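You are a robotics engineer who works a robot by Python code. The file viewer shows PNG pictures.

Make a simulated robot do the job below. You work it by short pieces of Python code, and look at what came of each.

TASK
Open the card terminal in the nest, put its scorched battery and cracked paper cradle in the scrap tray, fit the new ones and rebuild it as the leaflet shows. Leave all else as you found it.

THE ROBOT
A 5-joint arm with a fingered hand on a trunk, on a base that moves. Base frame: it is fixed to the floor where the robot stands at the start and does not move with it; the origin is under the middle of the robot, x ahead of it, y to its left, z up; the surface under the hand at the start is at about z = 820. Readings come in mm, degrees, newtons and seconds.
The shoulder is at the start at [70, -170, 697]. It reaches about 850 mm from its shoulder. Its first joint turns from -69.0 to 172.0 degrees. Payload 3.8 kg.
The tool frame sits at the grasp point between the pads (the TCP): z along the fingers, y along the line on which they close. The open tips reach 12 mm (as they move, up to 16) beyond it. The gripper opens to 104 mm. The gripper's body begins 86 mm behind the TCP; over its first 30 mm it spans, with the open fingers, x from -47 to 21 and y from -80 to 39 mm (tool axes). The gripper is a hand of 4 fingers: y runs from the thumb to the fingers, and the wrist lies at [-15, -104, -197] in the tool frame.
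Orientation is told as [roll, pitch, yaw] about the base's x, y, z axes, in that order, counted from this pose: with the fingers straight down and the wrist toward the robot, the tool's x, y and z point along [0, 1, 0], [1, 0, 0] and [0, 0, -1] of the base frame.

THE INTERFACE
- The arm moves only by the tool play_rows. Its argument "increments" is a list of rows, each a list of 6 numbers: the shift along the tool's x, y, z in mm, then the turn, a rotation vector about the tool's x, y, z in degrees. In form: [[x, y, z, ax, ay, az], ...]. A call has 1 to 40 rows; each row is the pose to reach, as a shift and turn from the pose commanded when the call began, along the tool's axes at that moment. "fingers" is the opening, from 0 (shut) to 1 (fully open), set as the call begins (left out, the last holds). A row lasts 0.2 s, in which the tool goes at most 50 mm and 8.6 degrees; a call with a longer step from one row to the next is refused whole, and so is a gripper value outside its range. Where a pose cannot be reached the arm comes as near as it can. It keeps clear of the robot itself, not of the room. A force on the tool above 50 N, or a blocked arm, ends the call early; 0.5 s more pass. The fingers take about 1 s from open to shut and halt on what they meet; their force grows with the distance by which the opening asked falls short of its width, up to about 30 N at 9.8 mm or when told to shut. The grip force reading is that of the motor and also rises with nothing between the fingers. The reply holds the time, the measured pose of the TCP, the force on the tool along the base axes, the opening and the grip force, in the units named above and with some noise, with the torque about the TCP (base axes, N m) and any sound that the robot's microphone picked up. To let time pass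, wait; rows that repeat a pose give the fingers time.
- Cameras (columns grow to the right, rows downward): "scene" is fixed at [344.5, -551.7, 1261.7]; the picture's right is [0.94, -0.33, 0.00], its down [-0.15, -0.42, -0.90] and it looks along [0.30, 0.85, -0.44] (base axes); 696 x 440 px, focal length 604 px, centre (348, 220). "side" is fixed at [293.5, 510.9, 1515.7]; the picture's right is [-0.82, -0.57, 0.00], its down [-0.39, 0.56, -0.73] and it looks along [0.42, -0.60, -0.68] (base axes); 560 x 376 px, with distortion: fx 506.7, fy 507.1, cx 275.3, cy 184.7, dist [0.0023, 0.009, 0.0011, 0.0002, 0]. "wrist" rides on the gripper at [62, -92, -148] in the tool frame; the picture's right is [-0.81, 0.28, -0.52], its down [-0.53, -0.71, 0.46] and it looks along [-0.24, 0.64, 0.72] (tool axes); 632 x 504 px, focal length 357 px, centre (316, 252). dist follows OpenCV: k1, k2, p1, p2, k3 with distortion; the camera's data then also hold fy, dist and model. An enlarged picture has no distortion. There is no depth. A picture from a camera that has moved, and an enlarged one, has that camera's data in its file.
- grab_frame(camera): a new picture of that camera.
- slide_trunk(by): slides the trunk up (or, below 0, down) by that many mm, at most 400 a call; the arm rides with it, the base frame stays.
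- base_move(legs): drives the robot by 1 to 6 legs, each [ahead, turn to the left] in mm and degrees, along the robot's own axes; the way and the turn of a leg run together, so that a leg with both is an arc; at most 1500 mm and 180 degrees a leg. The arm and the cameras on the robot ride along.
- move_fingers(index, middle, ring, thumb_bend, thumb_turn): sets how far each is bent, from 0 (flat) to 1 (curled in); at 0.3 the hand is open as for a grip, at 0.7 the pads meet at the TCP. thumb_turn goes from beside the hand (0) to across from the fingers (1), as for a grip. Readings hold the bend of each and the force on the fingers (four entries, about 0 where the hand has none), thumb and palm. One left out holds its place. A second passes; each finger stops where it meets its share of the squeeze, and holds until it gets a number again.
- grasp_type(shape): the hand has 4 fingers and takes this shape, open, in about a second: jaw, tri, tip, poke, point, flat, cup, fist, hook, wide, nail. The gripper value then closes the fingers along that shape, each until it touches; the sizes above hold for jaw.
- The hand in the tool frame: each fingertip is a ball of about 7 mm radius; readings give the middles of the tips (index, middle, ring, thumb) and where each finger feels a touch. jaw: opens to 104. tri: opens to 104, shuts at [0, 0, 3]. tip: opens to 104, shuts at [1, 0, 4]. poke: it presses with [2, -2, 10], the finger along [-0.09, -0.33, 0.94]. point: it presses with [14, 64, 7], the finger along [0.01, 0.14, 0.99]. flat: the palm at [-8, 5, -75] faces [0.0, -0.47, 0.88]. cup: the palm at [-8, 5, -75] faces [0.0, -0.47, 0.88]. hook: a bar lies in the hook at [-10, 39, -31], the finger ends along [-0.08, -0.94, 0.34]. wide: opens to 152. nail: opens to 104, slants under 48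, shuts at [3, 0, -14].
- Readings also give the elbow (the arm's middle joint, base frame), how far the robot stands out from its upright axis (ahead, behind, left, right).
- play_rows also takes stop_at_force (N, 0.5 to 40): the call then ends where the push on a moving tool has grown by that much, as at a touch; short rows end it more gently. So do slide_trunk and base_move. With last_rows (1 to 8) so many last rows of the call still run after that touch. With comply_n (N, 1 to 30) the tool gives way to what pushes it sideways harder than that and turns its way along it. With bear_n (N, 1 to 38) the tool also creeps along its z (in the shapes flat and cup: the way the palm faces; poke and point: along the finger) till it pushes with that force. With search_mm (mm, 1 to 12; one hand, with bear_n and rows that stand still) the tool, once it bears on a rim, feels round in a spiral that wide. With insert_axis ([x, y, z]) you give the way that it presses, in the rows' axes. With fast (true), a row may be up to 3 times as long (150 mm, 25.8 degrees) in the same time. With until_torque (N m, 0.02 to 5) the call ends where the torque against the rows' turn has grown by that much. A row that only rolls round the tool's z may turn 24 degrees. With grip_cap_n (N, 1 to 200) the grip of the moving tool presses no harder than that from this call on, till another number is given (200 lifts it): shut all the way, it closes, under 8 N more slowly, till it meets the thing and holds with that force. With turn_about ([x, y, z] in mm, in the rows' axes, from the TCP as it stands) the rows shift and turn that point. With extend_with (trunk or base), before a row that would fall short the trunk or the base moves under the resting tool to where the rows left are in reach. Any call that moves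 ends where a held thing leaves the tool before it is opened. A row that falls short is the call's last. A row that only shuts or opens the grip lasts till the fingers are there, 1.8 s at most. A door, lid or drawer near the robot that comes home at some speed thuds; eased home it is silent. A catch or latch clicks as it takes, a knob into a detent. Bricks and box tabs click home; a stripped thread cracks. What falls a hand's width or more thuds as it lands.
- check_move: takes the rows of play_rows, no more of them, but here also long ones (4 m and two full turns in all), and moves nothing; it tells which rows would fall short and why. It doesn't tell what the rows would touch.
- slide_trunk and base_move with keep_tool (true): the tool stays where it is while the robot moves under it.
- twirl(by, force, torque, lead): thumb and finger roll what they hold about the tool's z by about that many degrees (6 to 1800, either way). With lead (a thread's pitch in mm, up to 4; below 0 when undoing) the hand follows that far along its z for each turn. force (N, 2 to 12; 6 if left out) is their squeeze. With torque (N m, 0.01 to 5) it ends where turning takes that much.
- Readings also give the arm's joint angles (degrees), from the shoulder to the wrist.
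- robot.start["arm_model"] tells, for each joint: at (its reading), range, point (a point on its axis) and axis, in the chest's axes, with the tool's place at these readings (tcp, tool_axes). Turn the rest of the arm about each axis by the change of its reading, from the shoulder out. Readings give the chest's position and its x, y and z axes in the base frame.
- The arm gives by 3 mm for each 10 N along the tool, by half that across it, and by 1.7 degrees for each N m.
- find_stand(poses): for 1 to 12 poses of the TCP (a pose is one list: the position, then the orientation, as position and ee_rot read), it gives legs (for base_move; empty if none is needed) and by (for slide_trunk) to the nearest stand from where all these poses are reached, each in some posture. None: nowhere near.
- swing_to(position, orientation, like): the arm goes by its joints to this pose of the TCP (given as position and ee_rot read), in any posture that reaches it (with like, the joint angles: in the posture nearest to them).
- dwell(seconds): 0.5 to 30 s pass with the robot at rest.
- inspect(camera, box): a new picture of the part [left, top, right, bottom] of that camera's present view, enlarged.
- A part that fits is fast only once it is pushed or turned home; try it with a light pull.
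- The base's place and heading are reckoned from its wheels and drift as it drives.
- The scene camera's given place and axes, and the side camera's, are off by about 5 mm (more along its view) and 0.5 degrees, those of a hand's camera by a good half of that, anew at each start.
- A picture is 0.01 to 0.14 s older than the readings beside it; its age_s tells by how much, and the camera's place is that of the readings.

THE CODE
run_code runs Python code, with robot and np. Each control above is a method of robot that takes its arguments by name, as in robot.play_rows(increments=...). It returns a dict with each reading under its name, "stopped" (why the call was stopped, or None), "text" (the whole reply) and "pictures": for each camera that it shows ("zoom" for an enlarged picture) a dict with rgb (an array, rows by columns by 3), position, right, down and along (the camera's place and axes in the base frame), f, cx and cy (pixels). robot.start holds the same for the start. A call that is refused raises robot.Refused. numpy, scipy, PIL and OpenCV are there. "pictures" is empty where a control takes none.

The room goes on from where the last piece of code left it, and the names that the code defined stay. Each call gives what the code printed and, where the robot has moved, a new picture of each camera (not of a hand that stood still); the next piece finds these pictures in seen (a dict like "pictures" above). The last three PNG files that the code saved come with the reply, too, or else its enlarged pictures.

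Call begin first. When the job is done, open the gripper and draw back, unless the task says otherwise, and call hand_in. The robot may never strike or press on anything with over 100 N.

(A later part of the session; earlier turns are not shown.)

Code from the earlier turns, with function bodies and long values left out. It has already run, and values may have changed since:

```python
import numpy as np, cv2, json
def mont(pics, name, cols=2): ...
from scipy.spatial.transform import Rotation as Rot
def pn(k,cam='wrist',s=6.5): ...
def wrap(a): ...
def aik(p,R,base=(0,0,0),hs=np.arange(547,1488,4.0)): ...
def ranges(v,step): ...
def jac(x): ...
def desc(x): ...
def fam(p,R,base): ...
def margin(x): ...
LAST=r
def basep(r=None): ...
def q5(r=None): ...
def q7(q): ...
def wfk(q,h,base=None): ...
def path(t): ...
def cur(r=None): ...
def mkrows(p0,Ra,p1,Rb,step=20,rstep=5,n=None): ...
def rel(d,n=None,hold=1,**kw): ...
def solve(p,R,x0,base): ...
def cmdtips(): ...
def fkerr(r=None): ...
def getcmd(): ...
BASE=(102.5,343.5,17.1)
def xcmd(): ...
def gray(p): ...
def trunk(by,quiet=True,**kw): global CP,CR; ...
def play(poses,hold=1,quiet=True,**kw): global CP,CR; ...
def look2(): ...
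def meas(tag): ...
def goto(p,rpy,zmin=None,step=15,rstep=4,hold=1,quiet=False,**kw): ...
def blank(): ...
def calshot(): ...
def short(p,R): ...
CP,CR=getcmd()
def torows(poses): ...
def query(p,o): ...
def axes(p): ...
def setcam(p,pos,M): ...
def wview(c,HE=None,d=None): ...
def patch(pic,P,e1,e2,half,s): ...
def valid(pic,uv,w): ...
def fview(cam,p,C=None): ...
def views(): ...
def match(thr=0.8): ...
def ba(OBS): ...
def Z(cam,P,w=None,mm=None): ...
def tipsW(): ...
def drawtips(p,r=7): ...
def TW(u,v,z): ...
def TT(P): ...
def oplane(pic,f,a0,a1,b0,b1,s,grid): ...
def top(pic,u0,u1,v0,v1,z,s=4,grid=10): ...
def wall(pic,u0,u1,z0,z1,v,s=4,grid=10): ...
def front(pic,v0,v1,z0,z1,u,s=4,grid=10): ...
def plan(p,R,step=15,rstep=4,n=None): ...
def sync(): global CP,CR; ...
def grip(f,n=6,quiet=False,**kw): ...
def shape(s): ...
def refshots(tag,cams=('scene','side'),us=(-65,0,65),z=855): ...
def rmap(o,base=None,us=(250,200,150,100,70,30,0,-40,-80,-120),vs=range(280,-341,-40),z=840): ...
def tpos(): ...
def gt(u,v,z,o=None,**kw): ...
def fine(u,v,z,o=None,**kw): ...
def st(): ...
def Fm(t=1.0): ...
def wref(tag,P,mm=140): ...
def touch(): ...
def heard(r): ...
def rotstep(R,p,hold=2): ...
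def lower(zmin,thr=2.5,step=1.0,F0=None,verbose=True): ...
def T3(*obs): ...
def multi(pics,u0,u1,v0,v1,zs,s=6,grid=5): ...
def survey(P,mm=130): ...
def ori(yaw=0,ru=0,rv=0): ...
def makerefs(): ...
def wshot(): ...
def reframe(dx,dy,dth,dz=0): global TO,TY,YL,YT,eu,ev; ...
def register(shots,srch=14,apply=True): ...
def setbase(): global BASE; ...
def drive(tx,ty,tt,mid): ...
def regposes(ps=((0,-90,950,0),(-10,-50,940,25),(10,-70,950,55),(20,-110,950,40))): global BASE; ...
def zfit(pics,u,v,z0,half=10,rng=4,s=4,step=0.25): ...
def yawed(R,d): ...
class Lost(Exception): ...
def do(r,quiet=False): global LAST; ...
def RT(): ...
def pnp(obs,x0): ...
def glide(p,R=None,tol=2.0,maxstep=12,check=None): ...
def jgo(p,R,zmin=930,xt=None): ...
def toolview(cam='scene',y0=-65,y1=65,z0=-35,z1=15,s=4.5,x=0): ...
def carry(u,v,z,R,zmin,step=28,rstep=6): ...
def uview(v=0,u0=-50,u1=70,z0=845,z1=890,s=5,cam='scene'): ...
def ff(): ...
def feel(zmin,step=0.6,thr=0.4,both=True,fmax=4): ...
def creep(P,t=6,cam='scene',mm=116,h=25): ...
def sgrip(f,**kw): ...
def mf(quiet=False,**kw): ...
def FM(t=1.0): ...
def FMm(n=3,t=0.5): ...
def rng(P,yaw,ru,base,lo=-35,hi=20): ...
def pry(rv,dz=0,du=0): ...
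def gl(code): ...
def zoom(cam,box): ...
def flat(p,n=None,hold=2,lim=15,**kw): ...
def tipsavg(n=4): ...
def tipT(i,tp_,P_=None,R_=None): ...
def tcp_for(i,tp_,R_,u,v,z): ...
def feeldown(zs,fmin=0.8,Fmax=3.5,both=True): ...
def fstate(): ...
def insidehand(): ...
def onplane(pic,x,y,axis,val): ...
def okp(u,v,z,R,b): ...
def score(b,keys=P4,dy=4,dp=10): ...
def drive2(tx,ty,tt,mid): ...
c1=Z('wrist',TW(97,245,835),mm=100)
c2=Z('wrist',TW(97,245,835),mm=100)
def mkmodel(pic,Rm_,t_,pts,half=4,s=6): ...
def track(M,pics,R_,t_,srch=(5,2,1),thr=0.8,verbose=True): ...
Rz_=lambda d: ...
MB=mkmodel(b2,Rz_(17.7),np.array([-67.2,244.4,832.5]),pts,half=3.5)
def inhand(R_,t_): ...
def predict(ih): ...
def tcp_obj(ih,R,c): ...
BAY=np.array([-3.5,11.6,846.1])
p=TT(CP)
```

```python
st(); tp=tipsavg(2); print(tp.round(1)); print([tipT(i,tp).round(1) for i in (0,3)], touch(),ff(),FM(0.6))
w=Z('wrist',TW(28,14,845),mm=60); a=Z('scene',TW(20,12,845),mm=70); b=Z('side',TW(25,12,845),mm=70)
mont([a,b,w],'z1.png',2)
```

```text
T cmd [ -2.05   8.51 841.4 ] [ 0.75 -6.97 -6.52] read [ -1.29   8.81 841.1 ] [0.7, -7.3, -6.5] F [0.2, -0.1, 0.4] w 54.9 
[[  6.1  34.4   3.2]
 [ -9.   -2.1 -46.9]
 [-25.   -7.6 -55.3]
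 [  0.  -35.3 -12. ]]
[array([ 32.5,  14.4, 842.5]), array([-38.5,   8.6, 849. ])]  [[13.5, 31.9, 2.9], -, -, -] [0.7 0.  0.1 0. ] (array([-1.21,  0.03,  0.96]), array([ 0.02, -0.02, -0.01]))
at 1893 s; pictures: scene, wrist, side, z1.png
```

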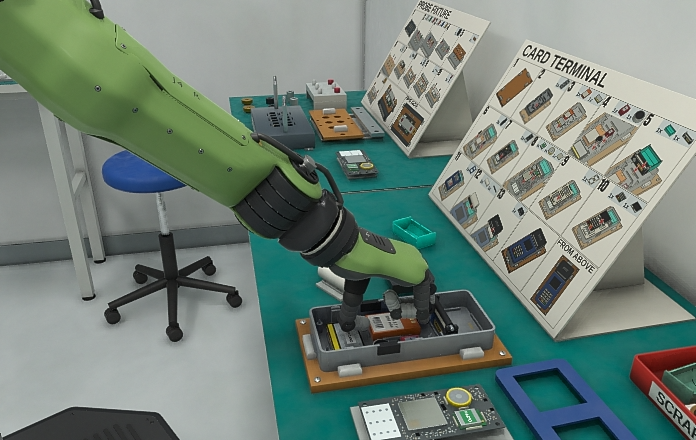

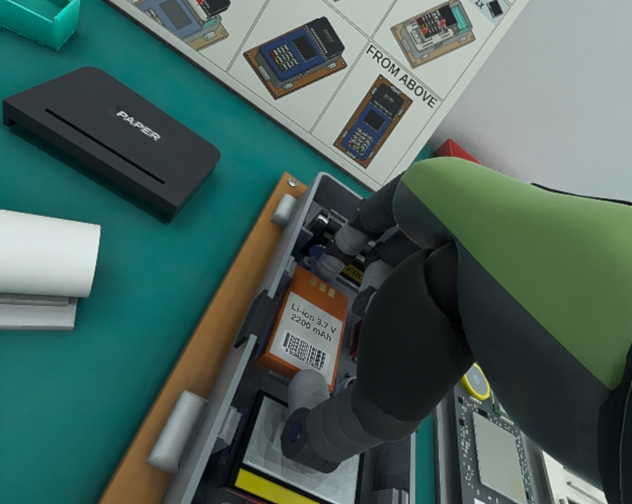

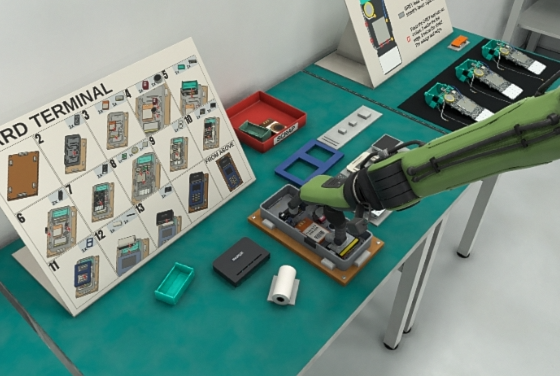

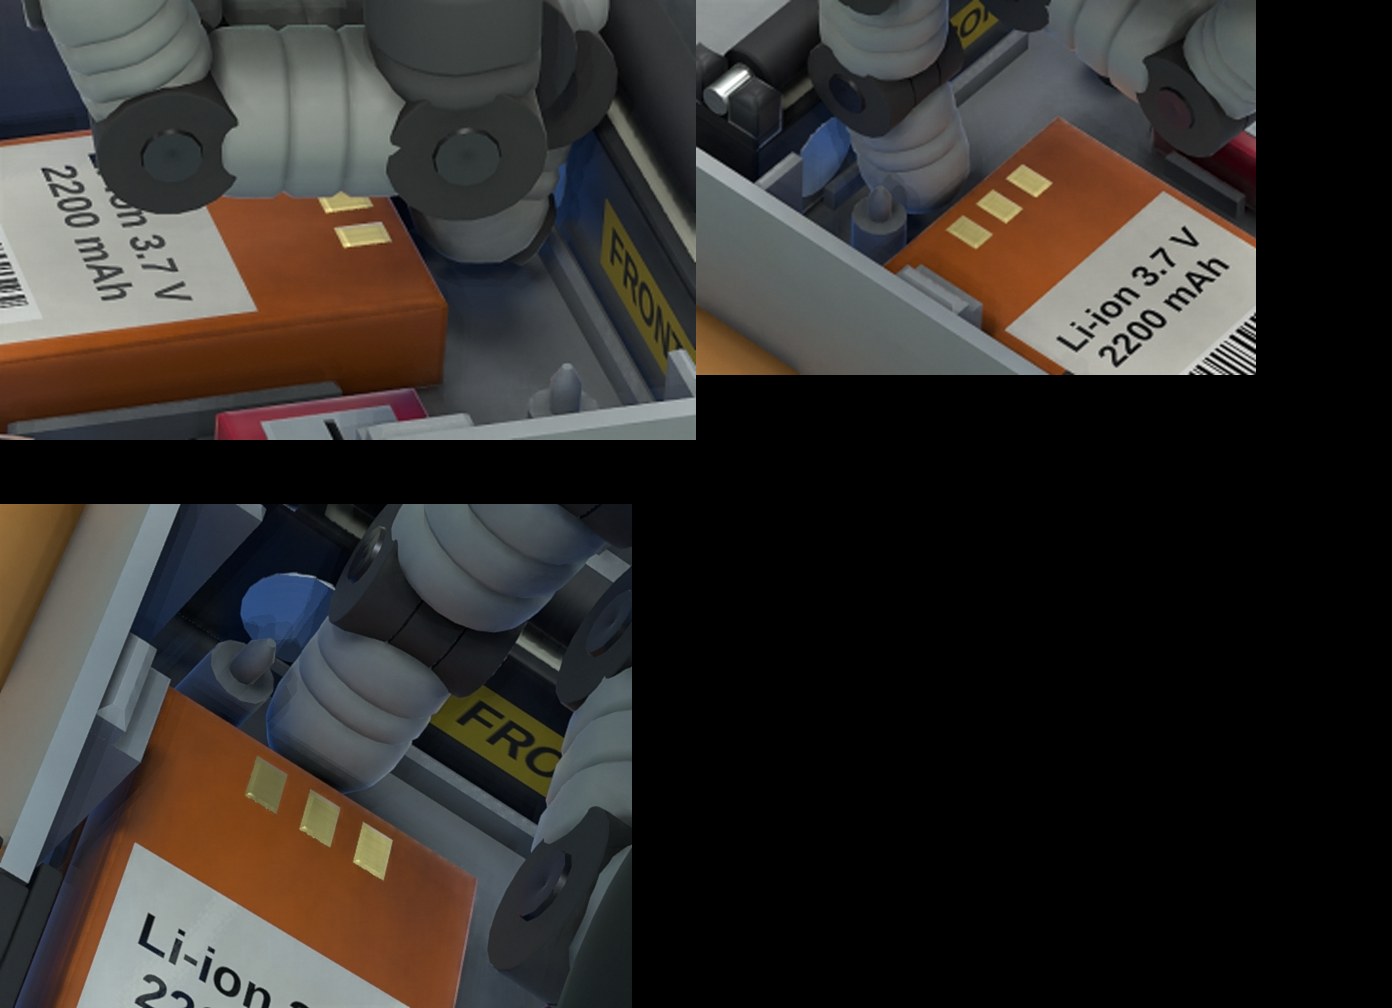

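```python
for dz in (2,3,5,10): trunk(dz); print(TT(CP).round(1),ff(),touch(),FM(0.5)[0],heard(LAST))
trunk(45)
do(robot.play_rows(increments=[[0]*6],grip_cap_n=200),True)
fine(-10,-45,925,ori(15),zmin=905)
w=Z('wrist',TW(0,10,842),mm=130); a=Z('scene',TW(-3,12,846),mm=110); b=Z('side',TW(-3,12,846),mm=110)
track(MB,[w],np.eye(3),BAY); track(MB,[a,b],np.eye(3),BAY+[0,1.3,0])
mont([w,a],'z1.png',2)
```

```text
[ -2.    8.5 843.4] [0.  0.  0.1 0.1] - [-0.17 -0.06  0.17] []
[ -2.    8.5 846.4] [0. 0. 0. 0.] - [ 0.06  0.23 -0.25] []
[ -2.    8.5 851.4] [0.  0.  0.  0.1] - [0.14 0.17 0.11] []
[ -2.    8.5 861.4] [0.1 0.  0.1 0.1] - [ 0.2  -0.03  0.31] []
T cmd [ -9.98 -45.01 925.18] [ 0.02 -0.04  8.82] read [ -9.78 -45.52 924.8 ] [0.0, 0.0, 8.6] F [-0.5, 0.0, -0.6] w 56.4 
track n 18 med px 0.06 t [ -2.22  12.54 845.93] rpy [-0.05  0.14 -0.09]
track n 36 med px 0.21 t [ -3.11  13.53 846.3 ] rpy [-0.13  0.23 -0.2 ]
at 1902 s; pictures: scene, wrist, side, z1.png
```

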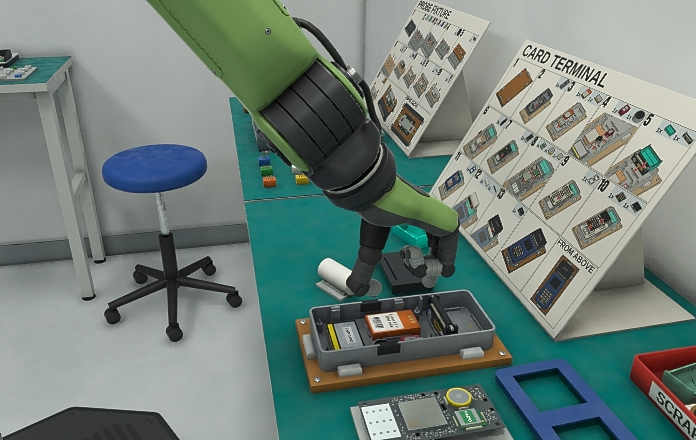

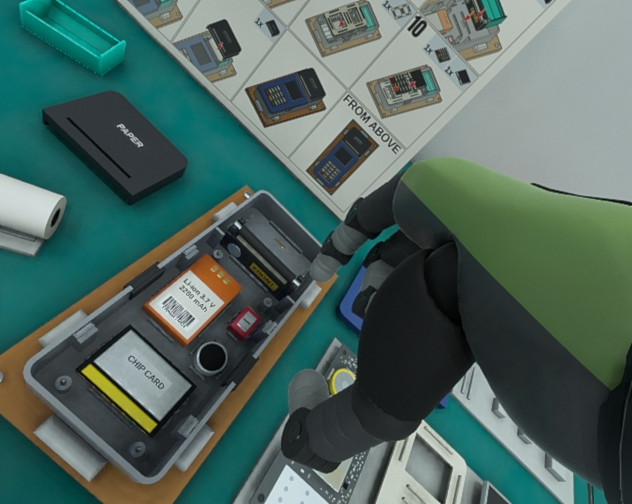

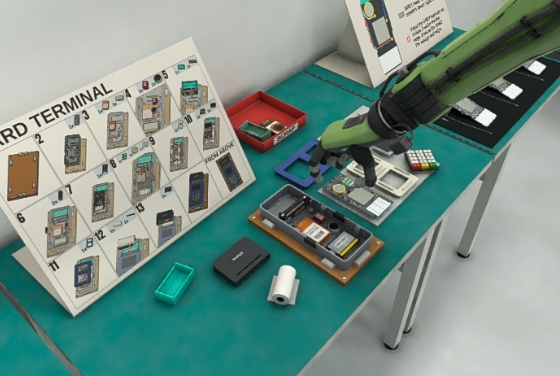

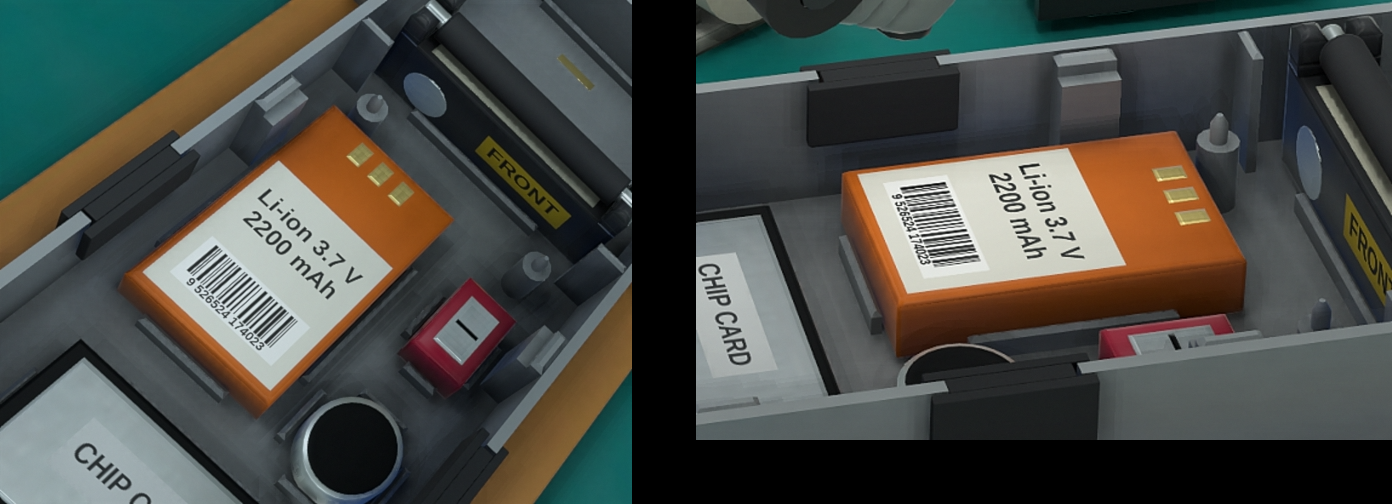

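```python
shape('jaw')
fine(70,-50,930,ori(45),zmin=925)
k1=Z('wrist',TW(77,0,840),mm=120)
l5=Z('wrist',TW(275,20,1000),mm=170)
mont([top(c1,55,140,200,290,842,s=7,grid=10),top(c2,55,140,200,290,842,s=7,grid=10),top(k1,40,110,-45,45,838.5,s=7,grid=10),l5],'z1.png',2)
```

```text
T cmd [ 69.8  -49.92 929.84] [-0.02  0.08 38.8 ] read [ 69.42 -49.61 930.7 ] [-0.1, 0.0, 38.6] F [0.8, 0.1, -0.2] w 94.2
at 1912 s; pictures: scene, wrist, side, z1.png
```

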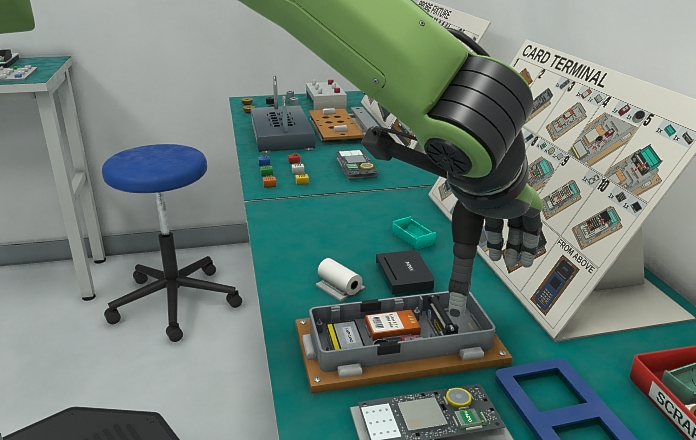

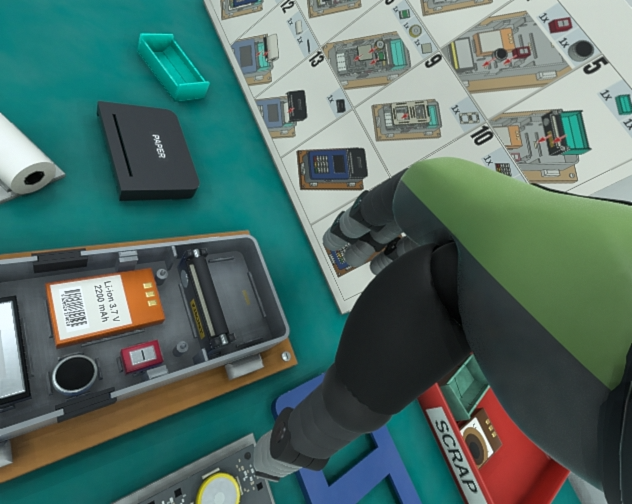

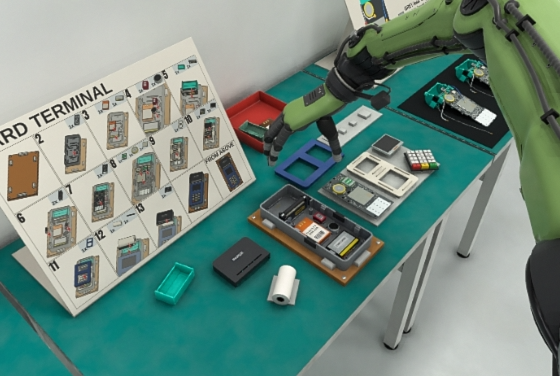

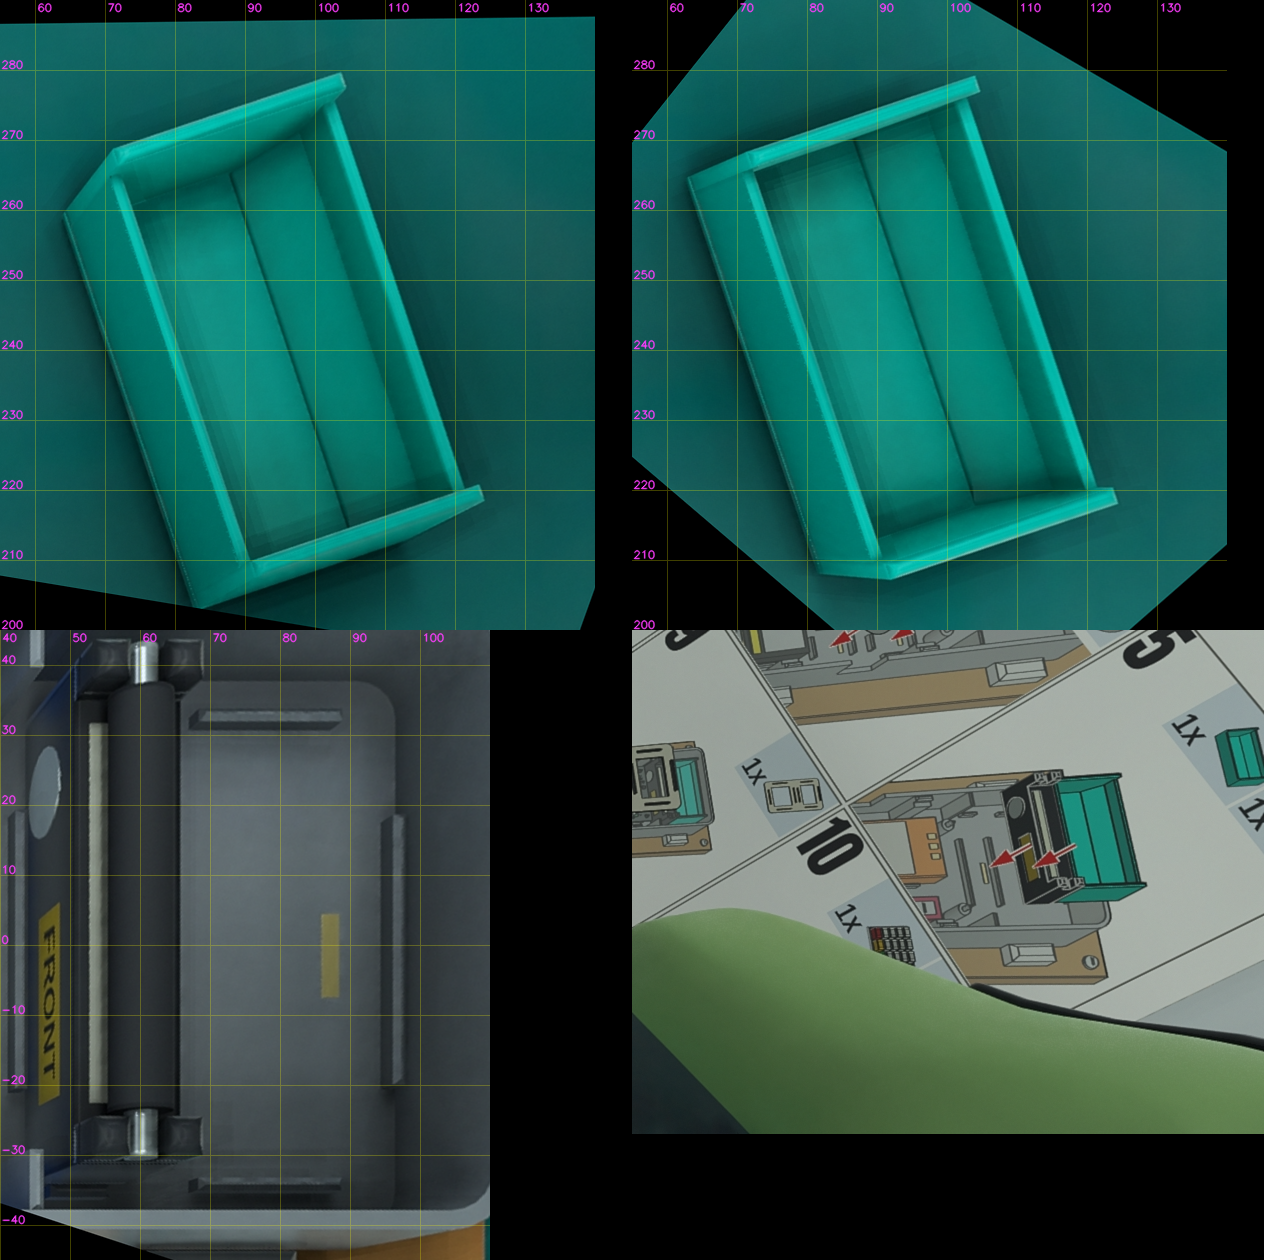

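```python
insidehand(); tp=tipsavg(2)
CC=np.array([97.85,243.4,842.0]); CYW=18.4
Rcp=ori(68+CYW); Pc=CC+Rz_(CYW)@np.array([-16.3,-36.9,-5.8]); print(Pc)
for i in (0,1): print(i,Rz_(-CYW)@(tipT(i,tp,TW(*Pc),Rcp)-CC))
for f in np.linspace(0,1,7):
    u=Pc[0]+(62-Pc[0])*f; v=Pc[1]+(-35-Pc[1])*f; y=68+CYW*(1-f)
    print(round(u),round(v),round(y),[(lambda x: None if x is None else x.round(0).astype(int).tolist())(fam(TW(u,v,890),ori(y+d),BASE)) for d in (-5,0,5)])
```

```text
[[  6.5  58.2   2.1]
 [-11.5  24.1   4.5]
 [-24.7 -10.3 -61.9]
 [106.7 -46.7 -90.2]]
[ 94.03 203.24 836.2 ]
0 [-0.52 19.5  -7.9 ]
1 [  3.39 -18.86 -10.3 ]
94 203 86 [[-46, 121, 77, 48, 79, 1148], [-46, 123, 75, 53, 76, 1133], [-46, 124, 72, 59, 74, 1116]]
89 164 83 [[-49, 116, 74, 47, 76, 1183], [-49, 118, 72, 52, 73, 1171], [-50, 119, 70, 57, 70, 1157]]
83 124 80 [[-52, 112, 71, 48, 73, 1205], [-52, 113, 68, 53, 71, 1194], [-52, 115, 66, 58, 68, 1182]]
78 84 77 [[-53, 108, 66, 50, 72, 1219], [-53, 109, 64, 55, 69, 1208], [-54, 111, 61, 60, 66, 1195]]
73 44 74 [[-54, 105, 61, 53, 71, 1225], [-54, 106, 58, 58, 68, 1213], [-55, 108, 56, 64, 65, 1200]]
67 5 71 [[-55, 102, 55, 58, 71, 1223], [-55, 103, 52, 63, 68, 1209], [-56, 105, 50, 68, 65, 1194]]
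62 -35 68 [[-55, 100, 48, 63, 71, 1212], [-55, 101, 45, 69, 68, 1195], [-56, 103, 41, 74, 66, 1176]]
at 1923 s; pictures: scene, wrist, side
```

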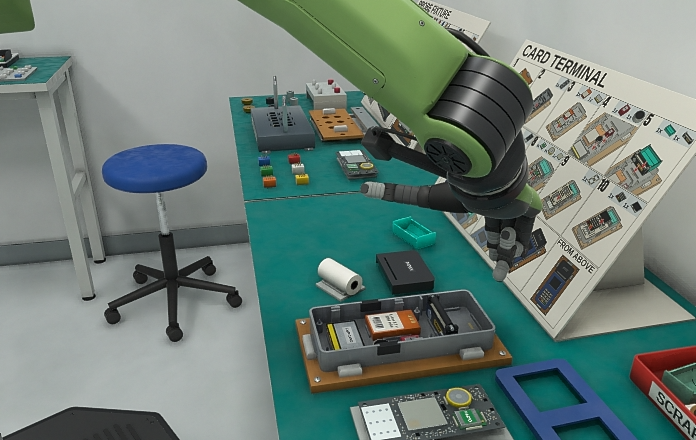

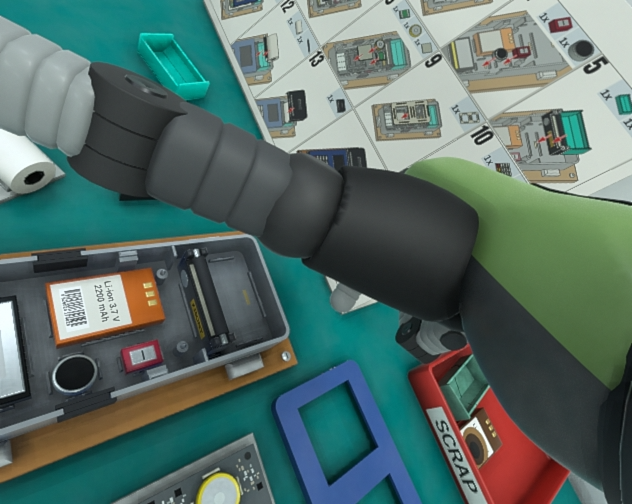

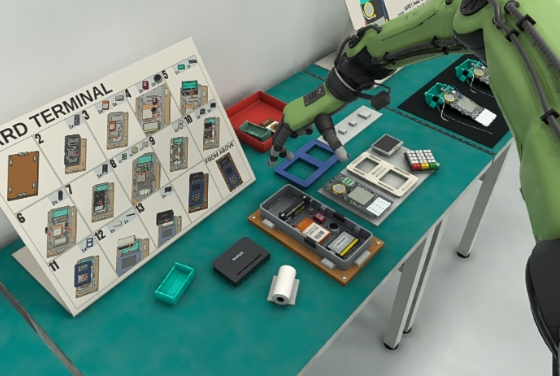

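```python
gt(70,-30,930,ori(68),zmin=925)
fine(Pc[0],Pc[1],870,Rcp,zmin=900)
trunk(-16); st()
a=Z('scene',TW(98,243,842),mm=120); b=Z('side',TW(98,243,842),mm=120)
mont([a,b],'z1.png',2)
```

```text
T cmd [ 93.88 203.37 870.23] [ 0.01 -0.02 80.2 ] read [ 93.06 203.61 870.9 ] [0.0, -0.1, 80.1] F [0.0, 0.9, -1.0] w 156.5 
T cmd [ 93.88 203.37 854.23] [ 0.01 -0.02 80.2 ] read [ 93.48 204.46 855.4 ] [-0.1, 0.1, 79.9] F [-0.2, 1.1, -0.8] w 156.5
at 1936 s; pictures: scene, wrist, side, z1.png
```

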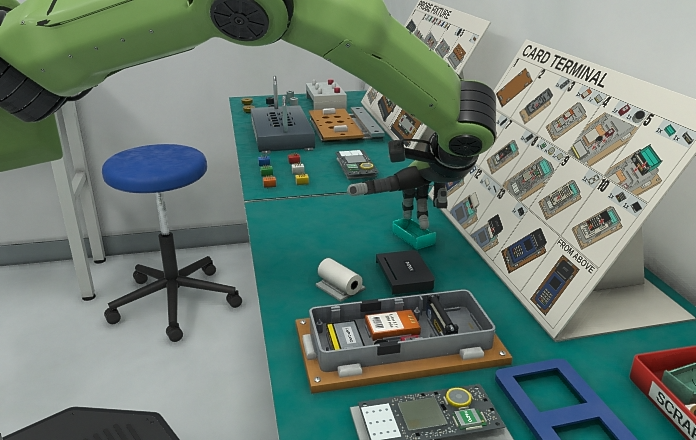

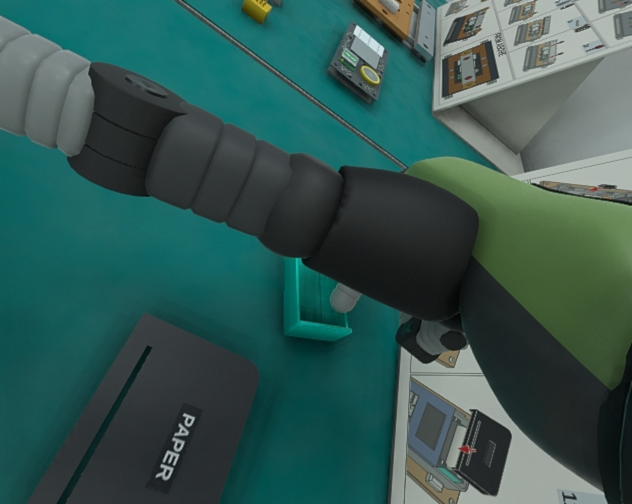

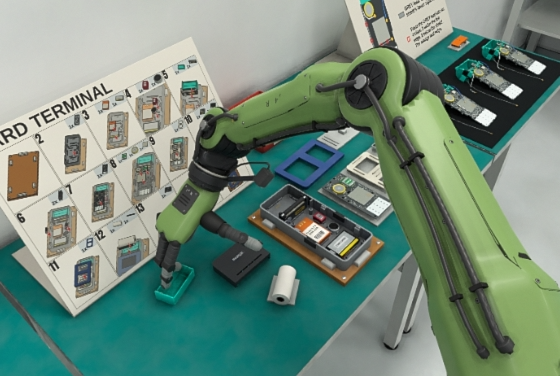

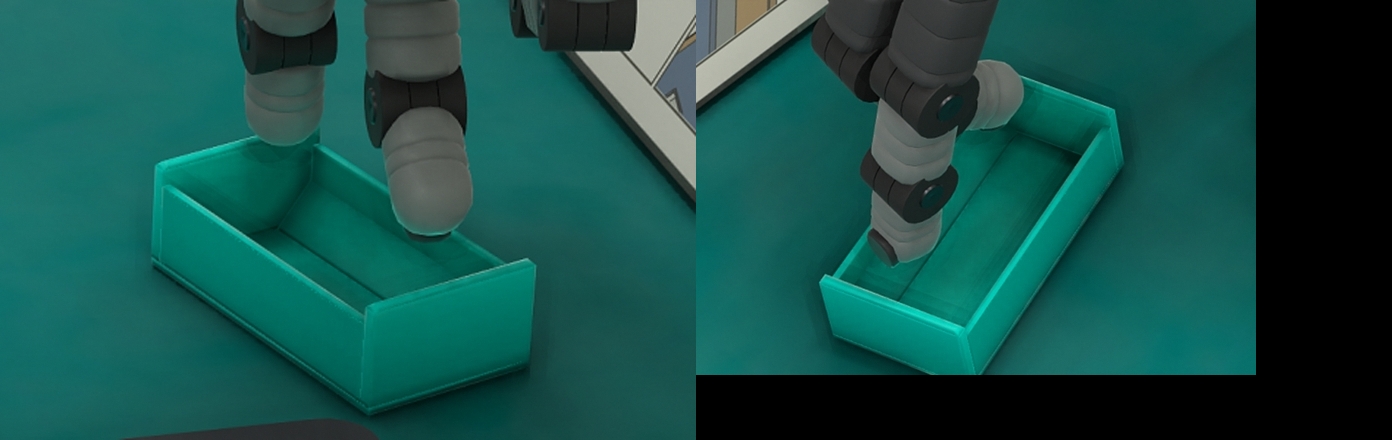

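```python
def feel2(zs,fmin=0.6,Fmax=1.2):
    for z_ in zs:
        trunk(z_-CP[2]); h_=heard(LAST); Fq=FM(0.5)[0]; f=np.array(LAST['finger forces']); print(round(CP[2],1),f[[0,1,2,4]],touch(),Fq,h_+heard(LAST))
        if f[[0,1,2,4]].max()>fmin or Fq[2]>Fmax: break
feel2([848,843,839,837.5,836.2])
a=Z('scene',TW(98,243,838),mm=120); b=Z('side',TW(98,243,838),mm=120)
mont([a,b],'z1.png',2)
```

```text
848.0 [0.1 0.  0.1 0.1] - [-0.62 -0.42 -0.11] []
843.0 [0.  0.1 0.  0. ] - [-0.36  0.34  0.33] []
839.0 [0.1 0.1 0.1 0. ] - [ 0.18 -0.2  -0.18] []
837.5 [0.  0.  0.  0.1] - [-0.24 -0.11 -0.15] []
836.2 [0.  0.1 0.  0. ] - [0.24 0.14 0.36] []
at 1943 s; pictures: scene, wrist, side, z1.png
```

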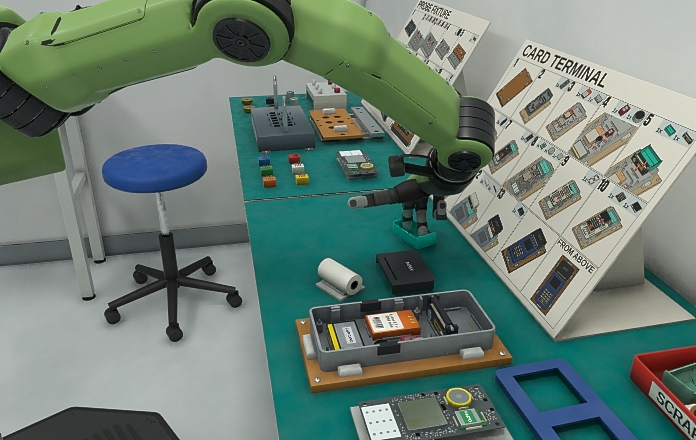

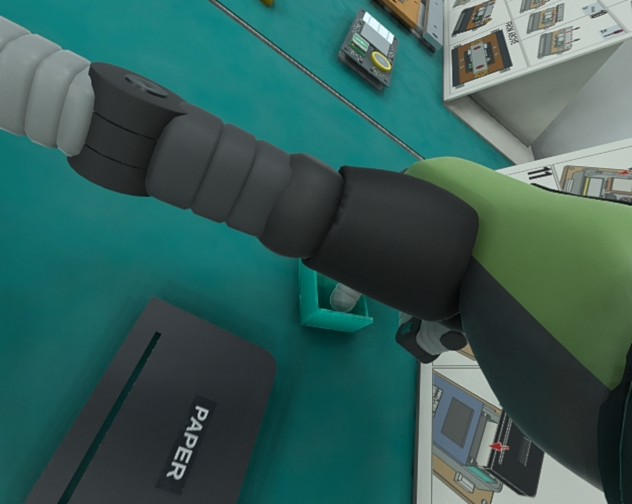

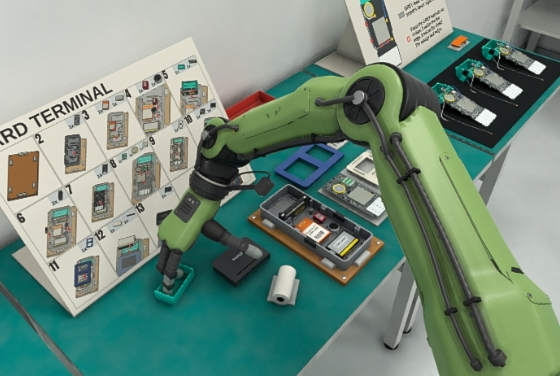

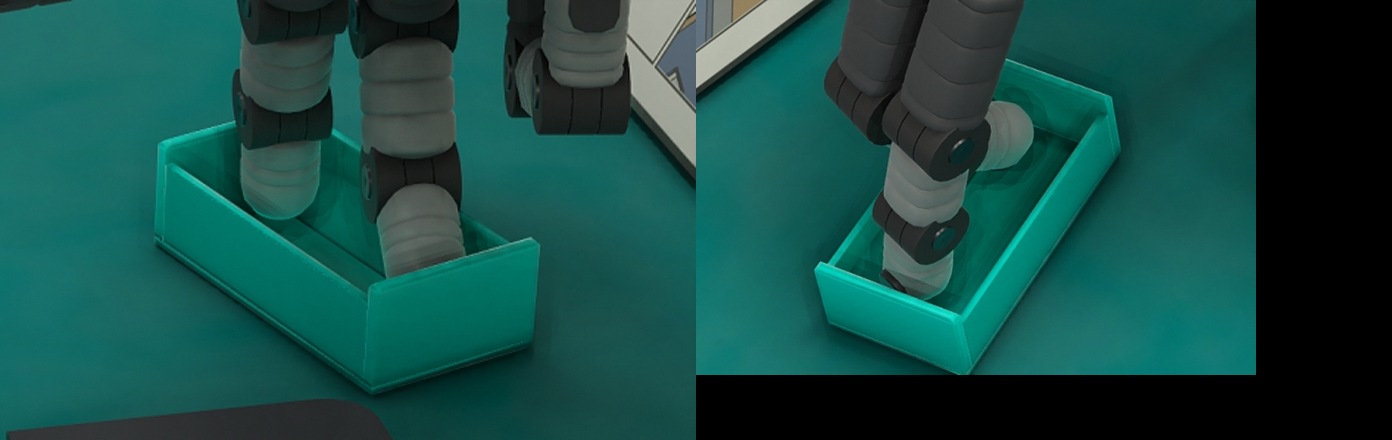

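```python
do(robot.play_rows(increments=[[0]*6],grip_cap_n=10),True)
mf(middle=0.70); robot.dwell(seconds=1.5); print(ff(),touch(),FM(0.5)[0])
for dz in (2,3,6): trunk(dz); print(TT(CP).round(1),ff(),touch(),FM(0.5)[0],heard(LAST))
a=Z('scene',TW(98,240,845),mm=120); b=Z('side',TW(98,240,845),mm=130)
mont([a,b],'z1.png',2)
```

```text
{'middle': 0.7} [0.33, 0.63, 1.0, 0.0, 0.01] [[6.4, 57.1, 2.1], [-11.5, 13.5, 5.8], [-24.7, -10.3, -61.9], [106.7, -46.7, -90.2]] [1.4 1.7 0.  0. ]
[1.4 1.7 0.  0. ]  [[11.0, 64.4, 0.2], [-13.0, 8.6, 6.9], -, -] [-0.53 -0.17  1.16]
[ 93.9 203.4 838.2] [1. 1. 0. 0.]  [[11.4, 64.1, 7.4], [-14.3, 10.3, 6.8], -, -] [ 0.16 -0.24 -0.44] []
[ 93.9 203.4 841.2] [1.  1.  0.  0.1]  [[10.9, 63.9, 8.7], [-14.0, 9.5, 7.4], -, -] [-0.09 -0.15 -0.07] []
[ 93.9 203.4 847.2] [1.2 1.2 0.  0. ]  [[11.2, 64.1, -0.1], [-13.4, 10.4, 7.5], -, -] [ 0.19  0.32 -0.02] []
at 1950 s; pictures: scene, wrist, side, z1.png
```

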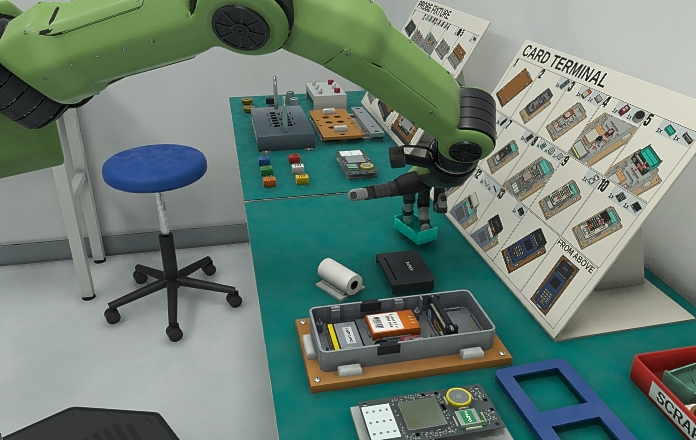

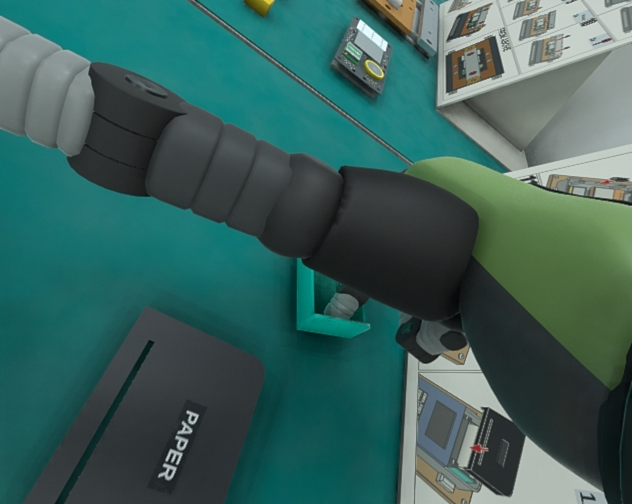

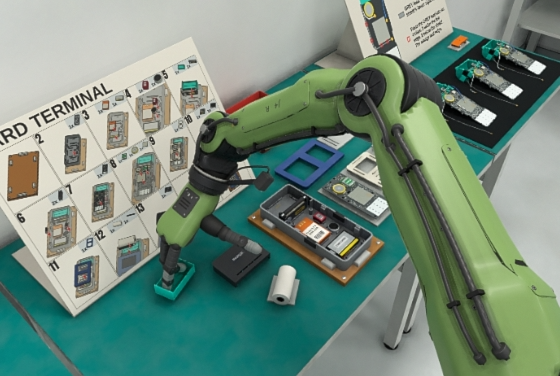

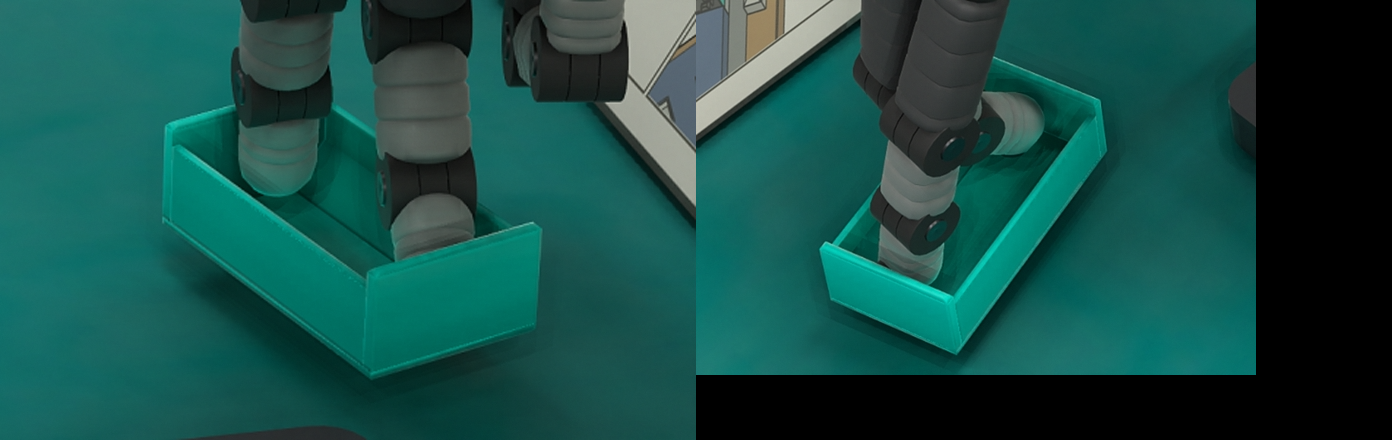

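```python
trunk(15); trunk(28); print(ff())
carry(80,100,890,ori(78),888,step=15,rstep=3); print(ff())
carry(62,-33,890,ori(68),888,step=15,rstep=3); print(ff()); sync(); st()
trunk(-6)
a=Z('scene',TW(78,0,875),mm=100); b=Z('side',TW(78,0,875),mm=110); w=Z('wrist',TW(72,-22,875),mm=80)
mont([a,b,w],'z1.png',2)
```

```text
[0.9 0.9 0.  0. ]
carried in 5.0 s  [[12.1, 64.0, 7.5], [-13.5, 9.8, 6.2], -, -] 156.1
[0.9 0.9 0.  0. ]
carried in 4.2 s  [[9.6, 62.4, 8.5], [-13.7, 8.6, 7.1], -, -] 156.3
[1.3 1.3 0.1 0. ]
T cmd [ 60.97 -32.91 888.87] [-0.02  0.03 61.82] read [ 60.8  -33.25 888.7 ] [0.2, 0.0, 62.0] F [0.2, -0.2, -0.2] w 156.3
at 1962 s; pictures: scene, wrist, side, z1.png
```

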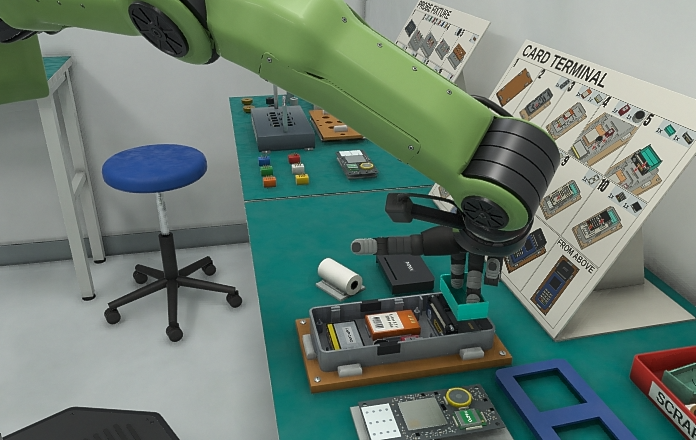

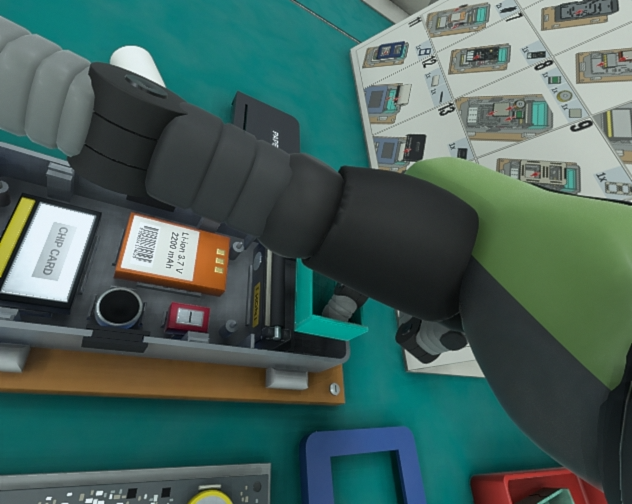

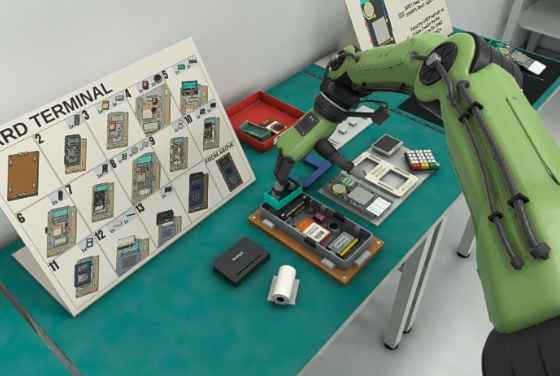

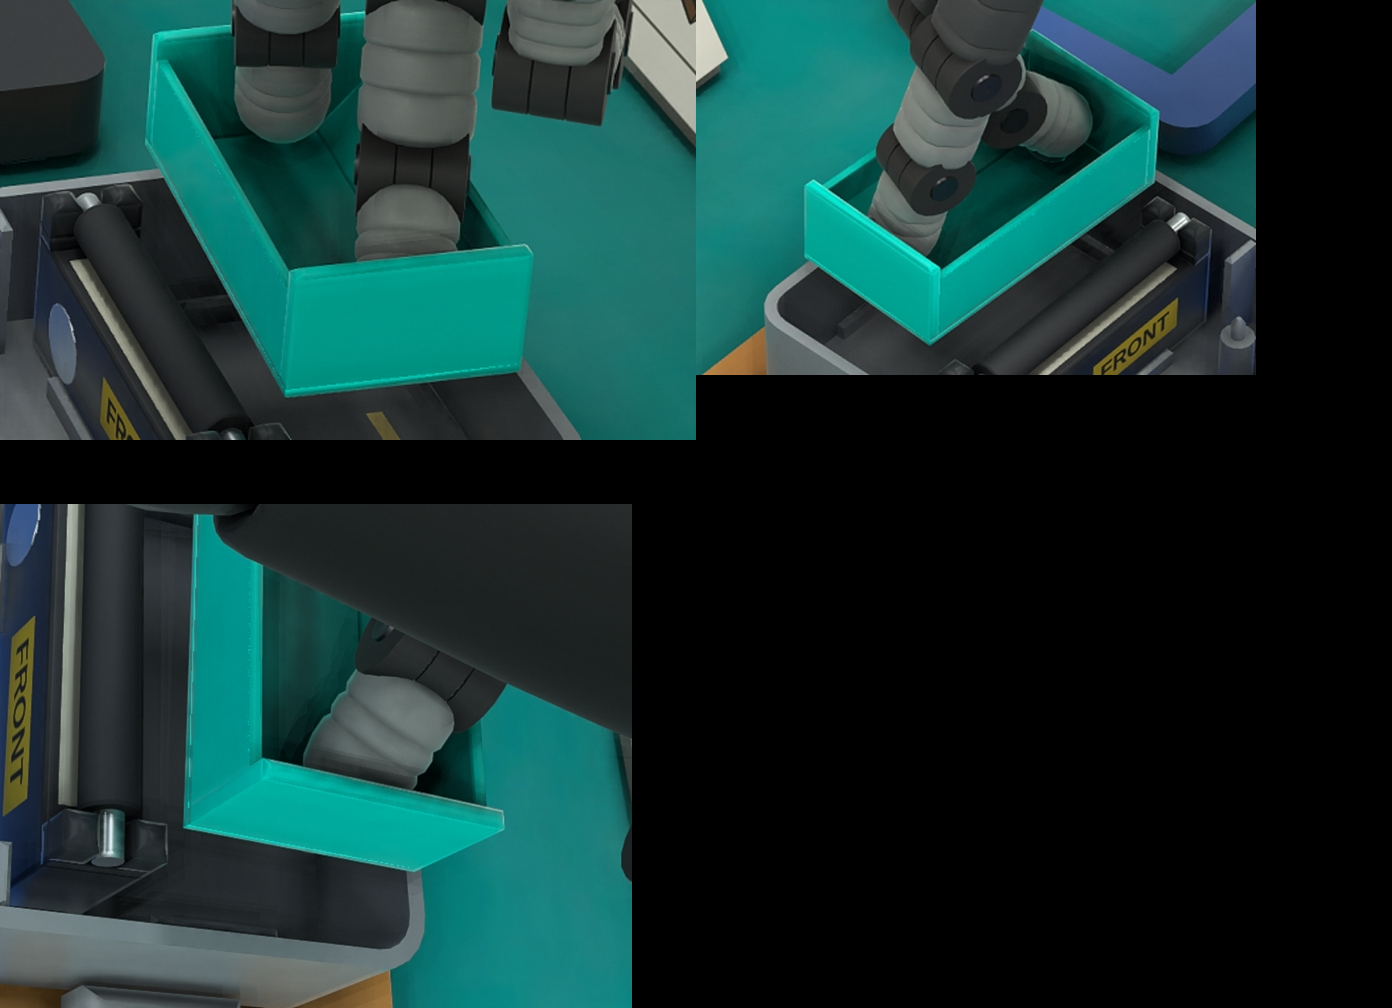

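```python
hx,hy,hz=17.15,32.15,-19.7
FRt,RRt,FLt,RLt=(-hx,-hy,0),(hx,-hy,0),(-hx,hy,0),(hx,hy,0); FRb,RRb,FLb,RLb=[(p[0],p[1],hz) for p in (FRt,RRt,FLt,RLt)]
oa=[(a,FRt,290,279),(a,RRt,533,255),(a,FRb,286,397),(a,RRb,521,371),(a,FLt,153,31),(a,FLb,146,146)]
ob_=[(b,RLt,109,186),(b,FLt,238,270),(b,FLb,235,345),(b,RLb,110,261),(b,FRt,463,109),(b,FRb,460,182)]
ow=[(w,FRt,263,271),(w,RRt,504,324),(w,FRb,185,323),(w,RRb,414,367)]
x0=np.array([78,0,888,0,0,0.])
for o in (oa+ob_,ow,oa+ob_+ow):
    R_,t_=pnp(o,x0); print(t_.round(2),Rot.from_matrix(R_).as_euler('xyz',degrees=True).round(2),'bottom',(t_+R_@[0,0,hz]).round(2))
Rc1,tc1=pnp(oa+ob_,x0); IHC=inhand(Rc1,tc1)
print(TT(CP))
a2=Z('scene',TW(70,0,850),mm=110); b2_=Z('side',TW(70,0,850),mm=120)
a3=Z('scene',TW(-3,12,846),mm=110); b3=Z('side',TW(-3,12,846),mm=110); track(MB,[a3,b3],np.eye(3),BAY+[0,1.3,0])
mont([top(a2,40,110,-45,45,838.5,s=7,grid=10),top(b2_,40,110,-45,45,838.5,s=7,grid=10),top(a2,40,110,-45,45,858.4,s=7,grid=10),top(b2_,40,110,-45,45,858.4,s=7,grid=10)],'z1.png',2)
```

```text
pnp rms px 1.81
[ 75.26   0.93 888.51] [ 0.18 -0.5  -2.65] bottom [ 75.43   0.98 868.81]
pnp rms px 0.33
[ 76.35   0.93 885.9 ] [-0.04 -1.39 -2.99] bottom [ 76.83   0.89 866.21]
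pnp rms px 2.77
[ 75.12   0.52 888.5 ] [ 0.27 -0.73 -2.99] bottom [ 75.38   0.6  868.8 ]
pnp rms px 1.81
[ 60.97 -32.91 882.87]
track n 36 med px 0.2 t [ -3.11  13.53 846.29] rpy [-0.12  0.29 -0.19]
at 1962 s; pictures: z1.png
```

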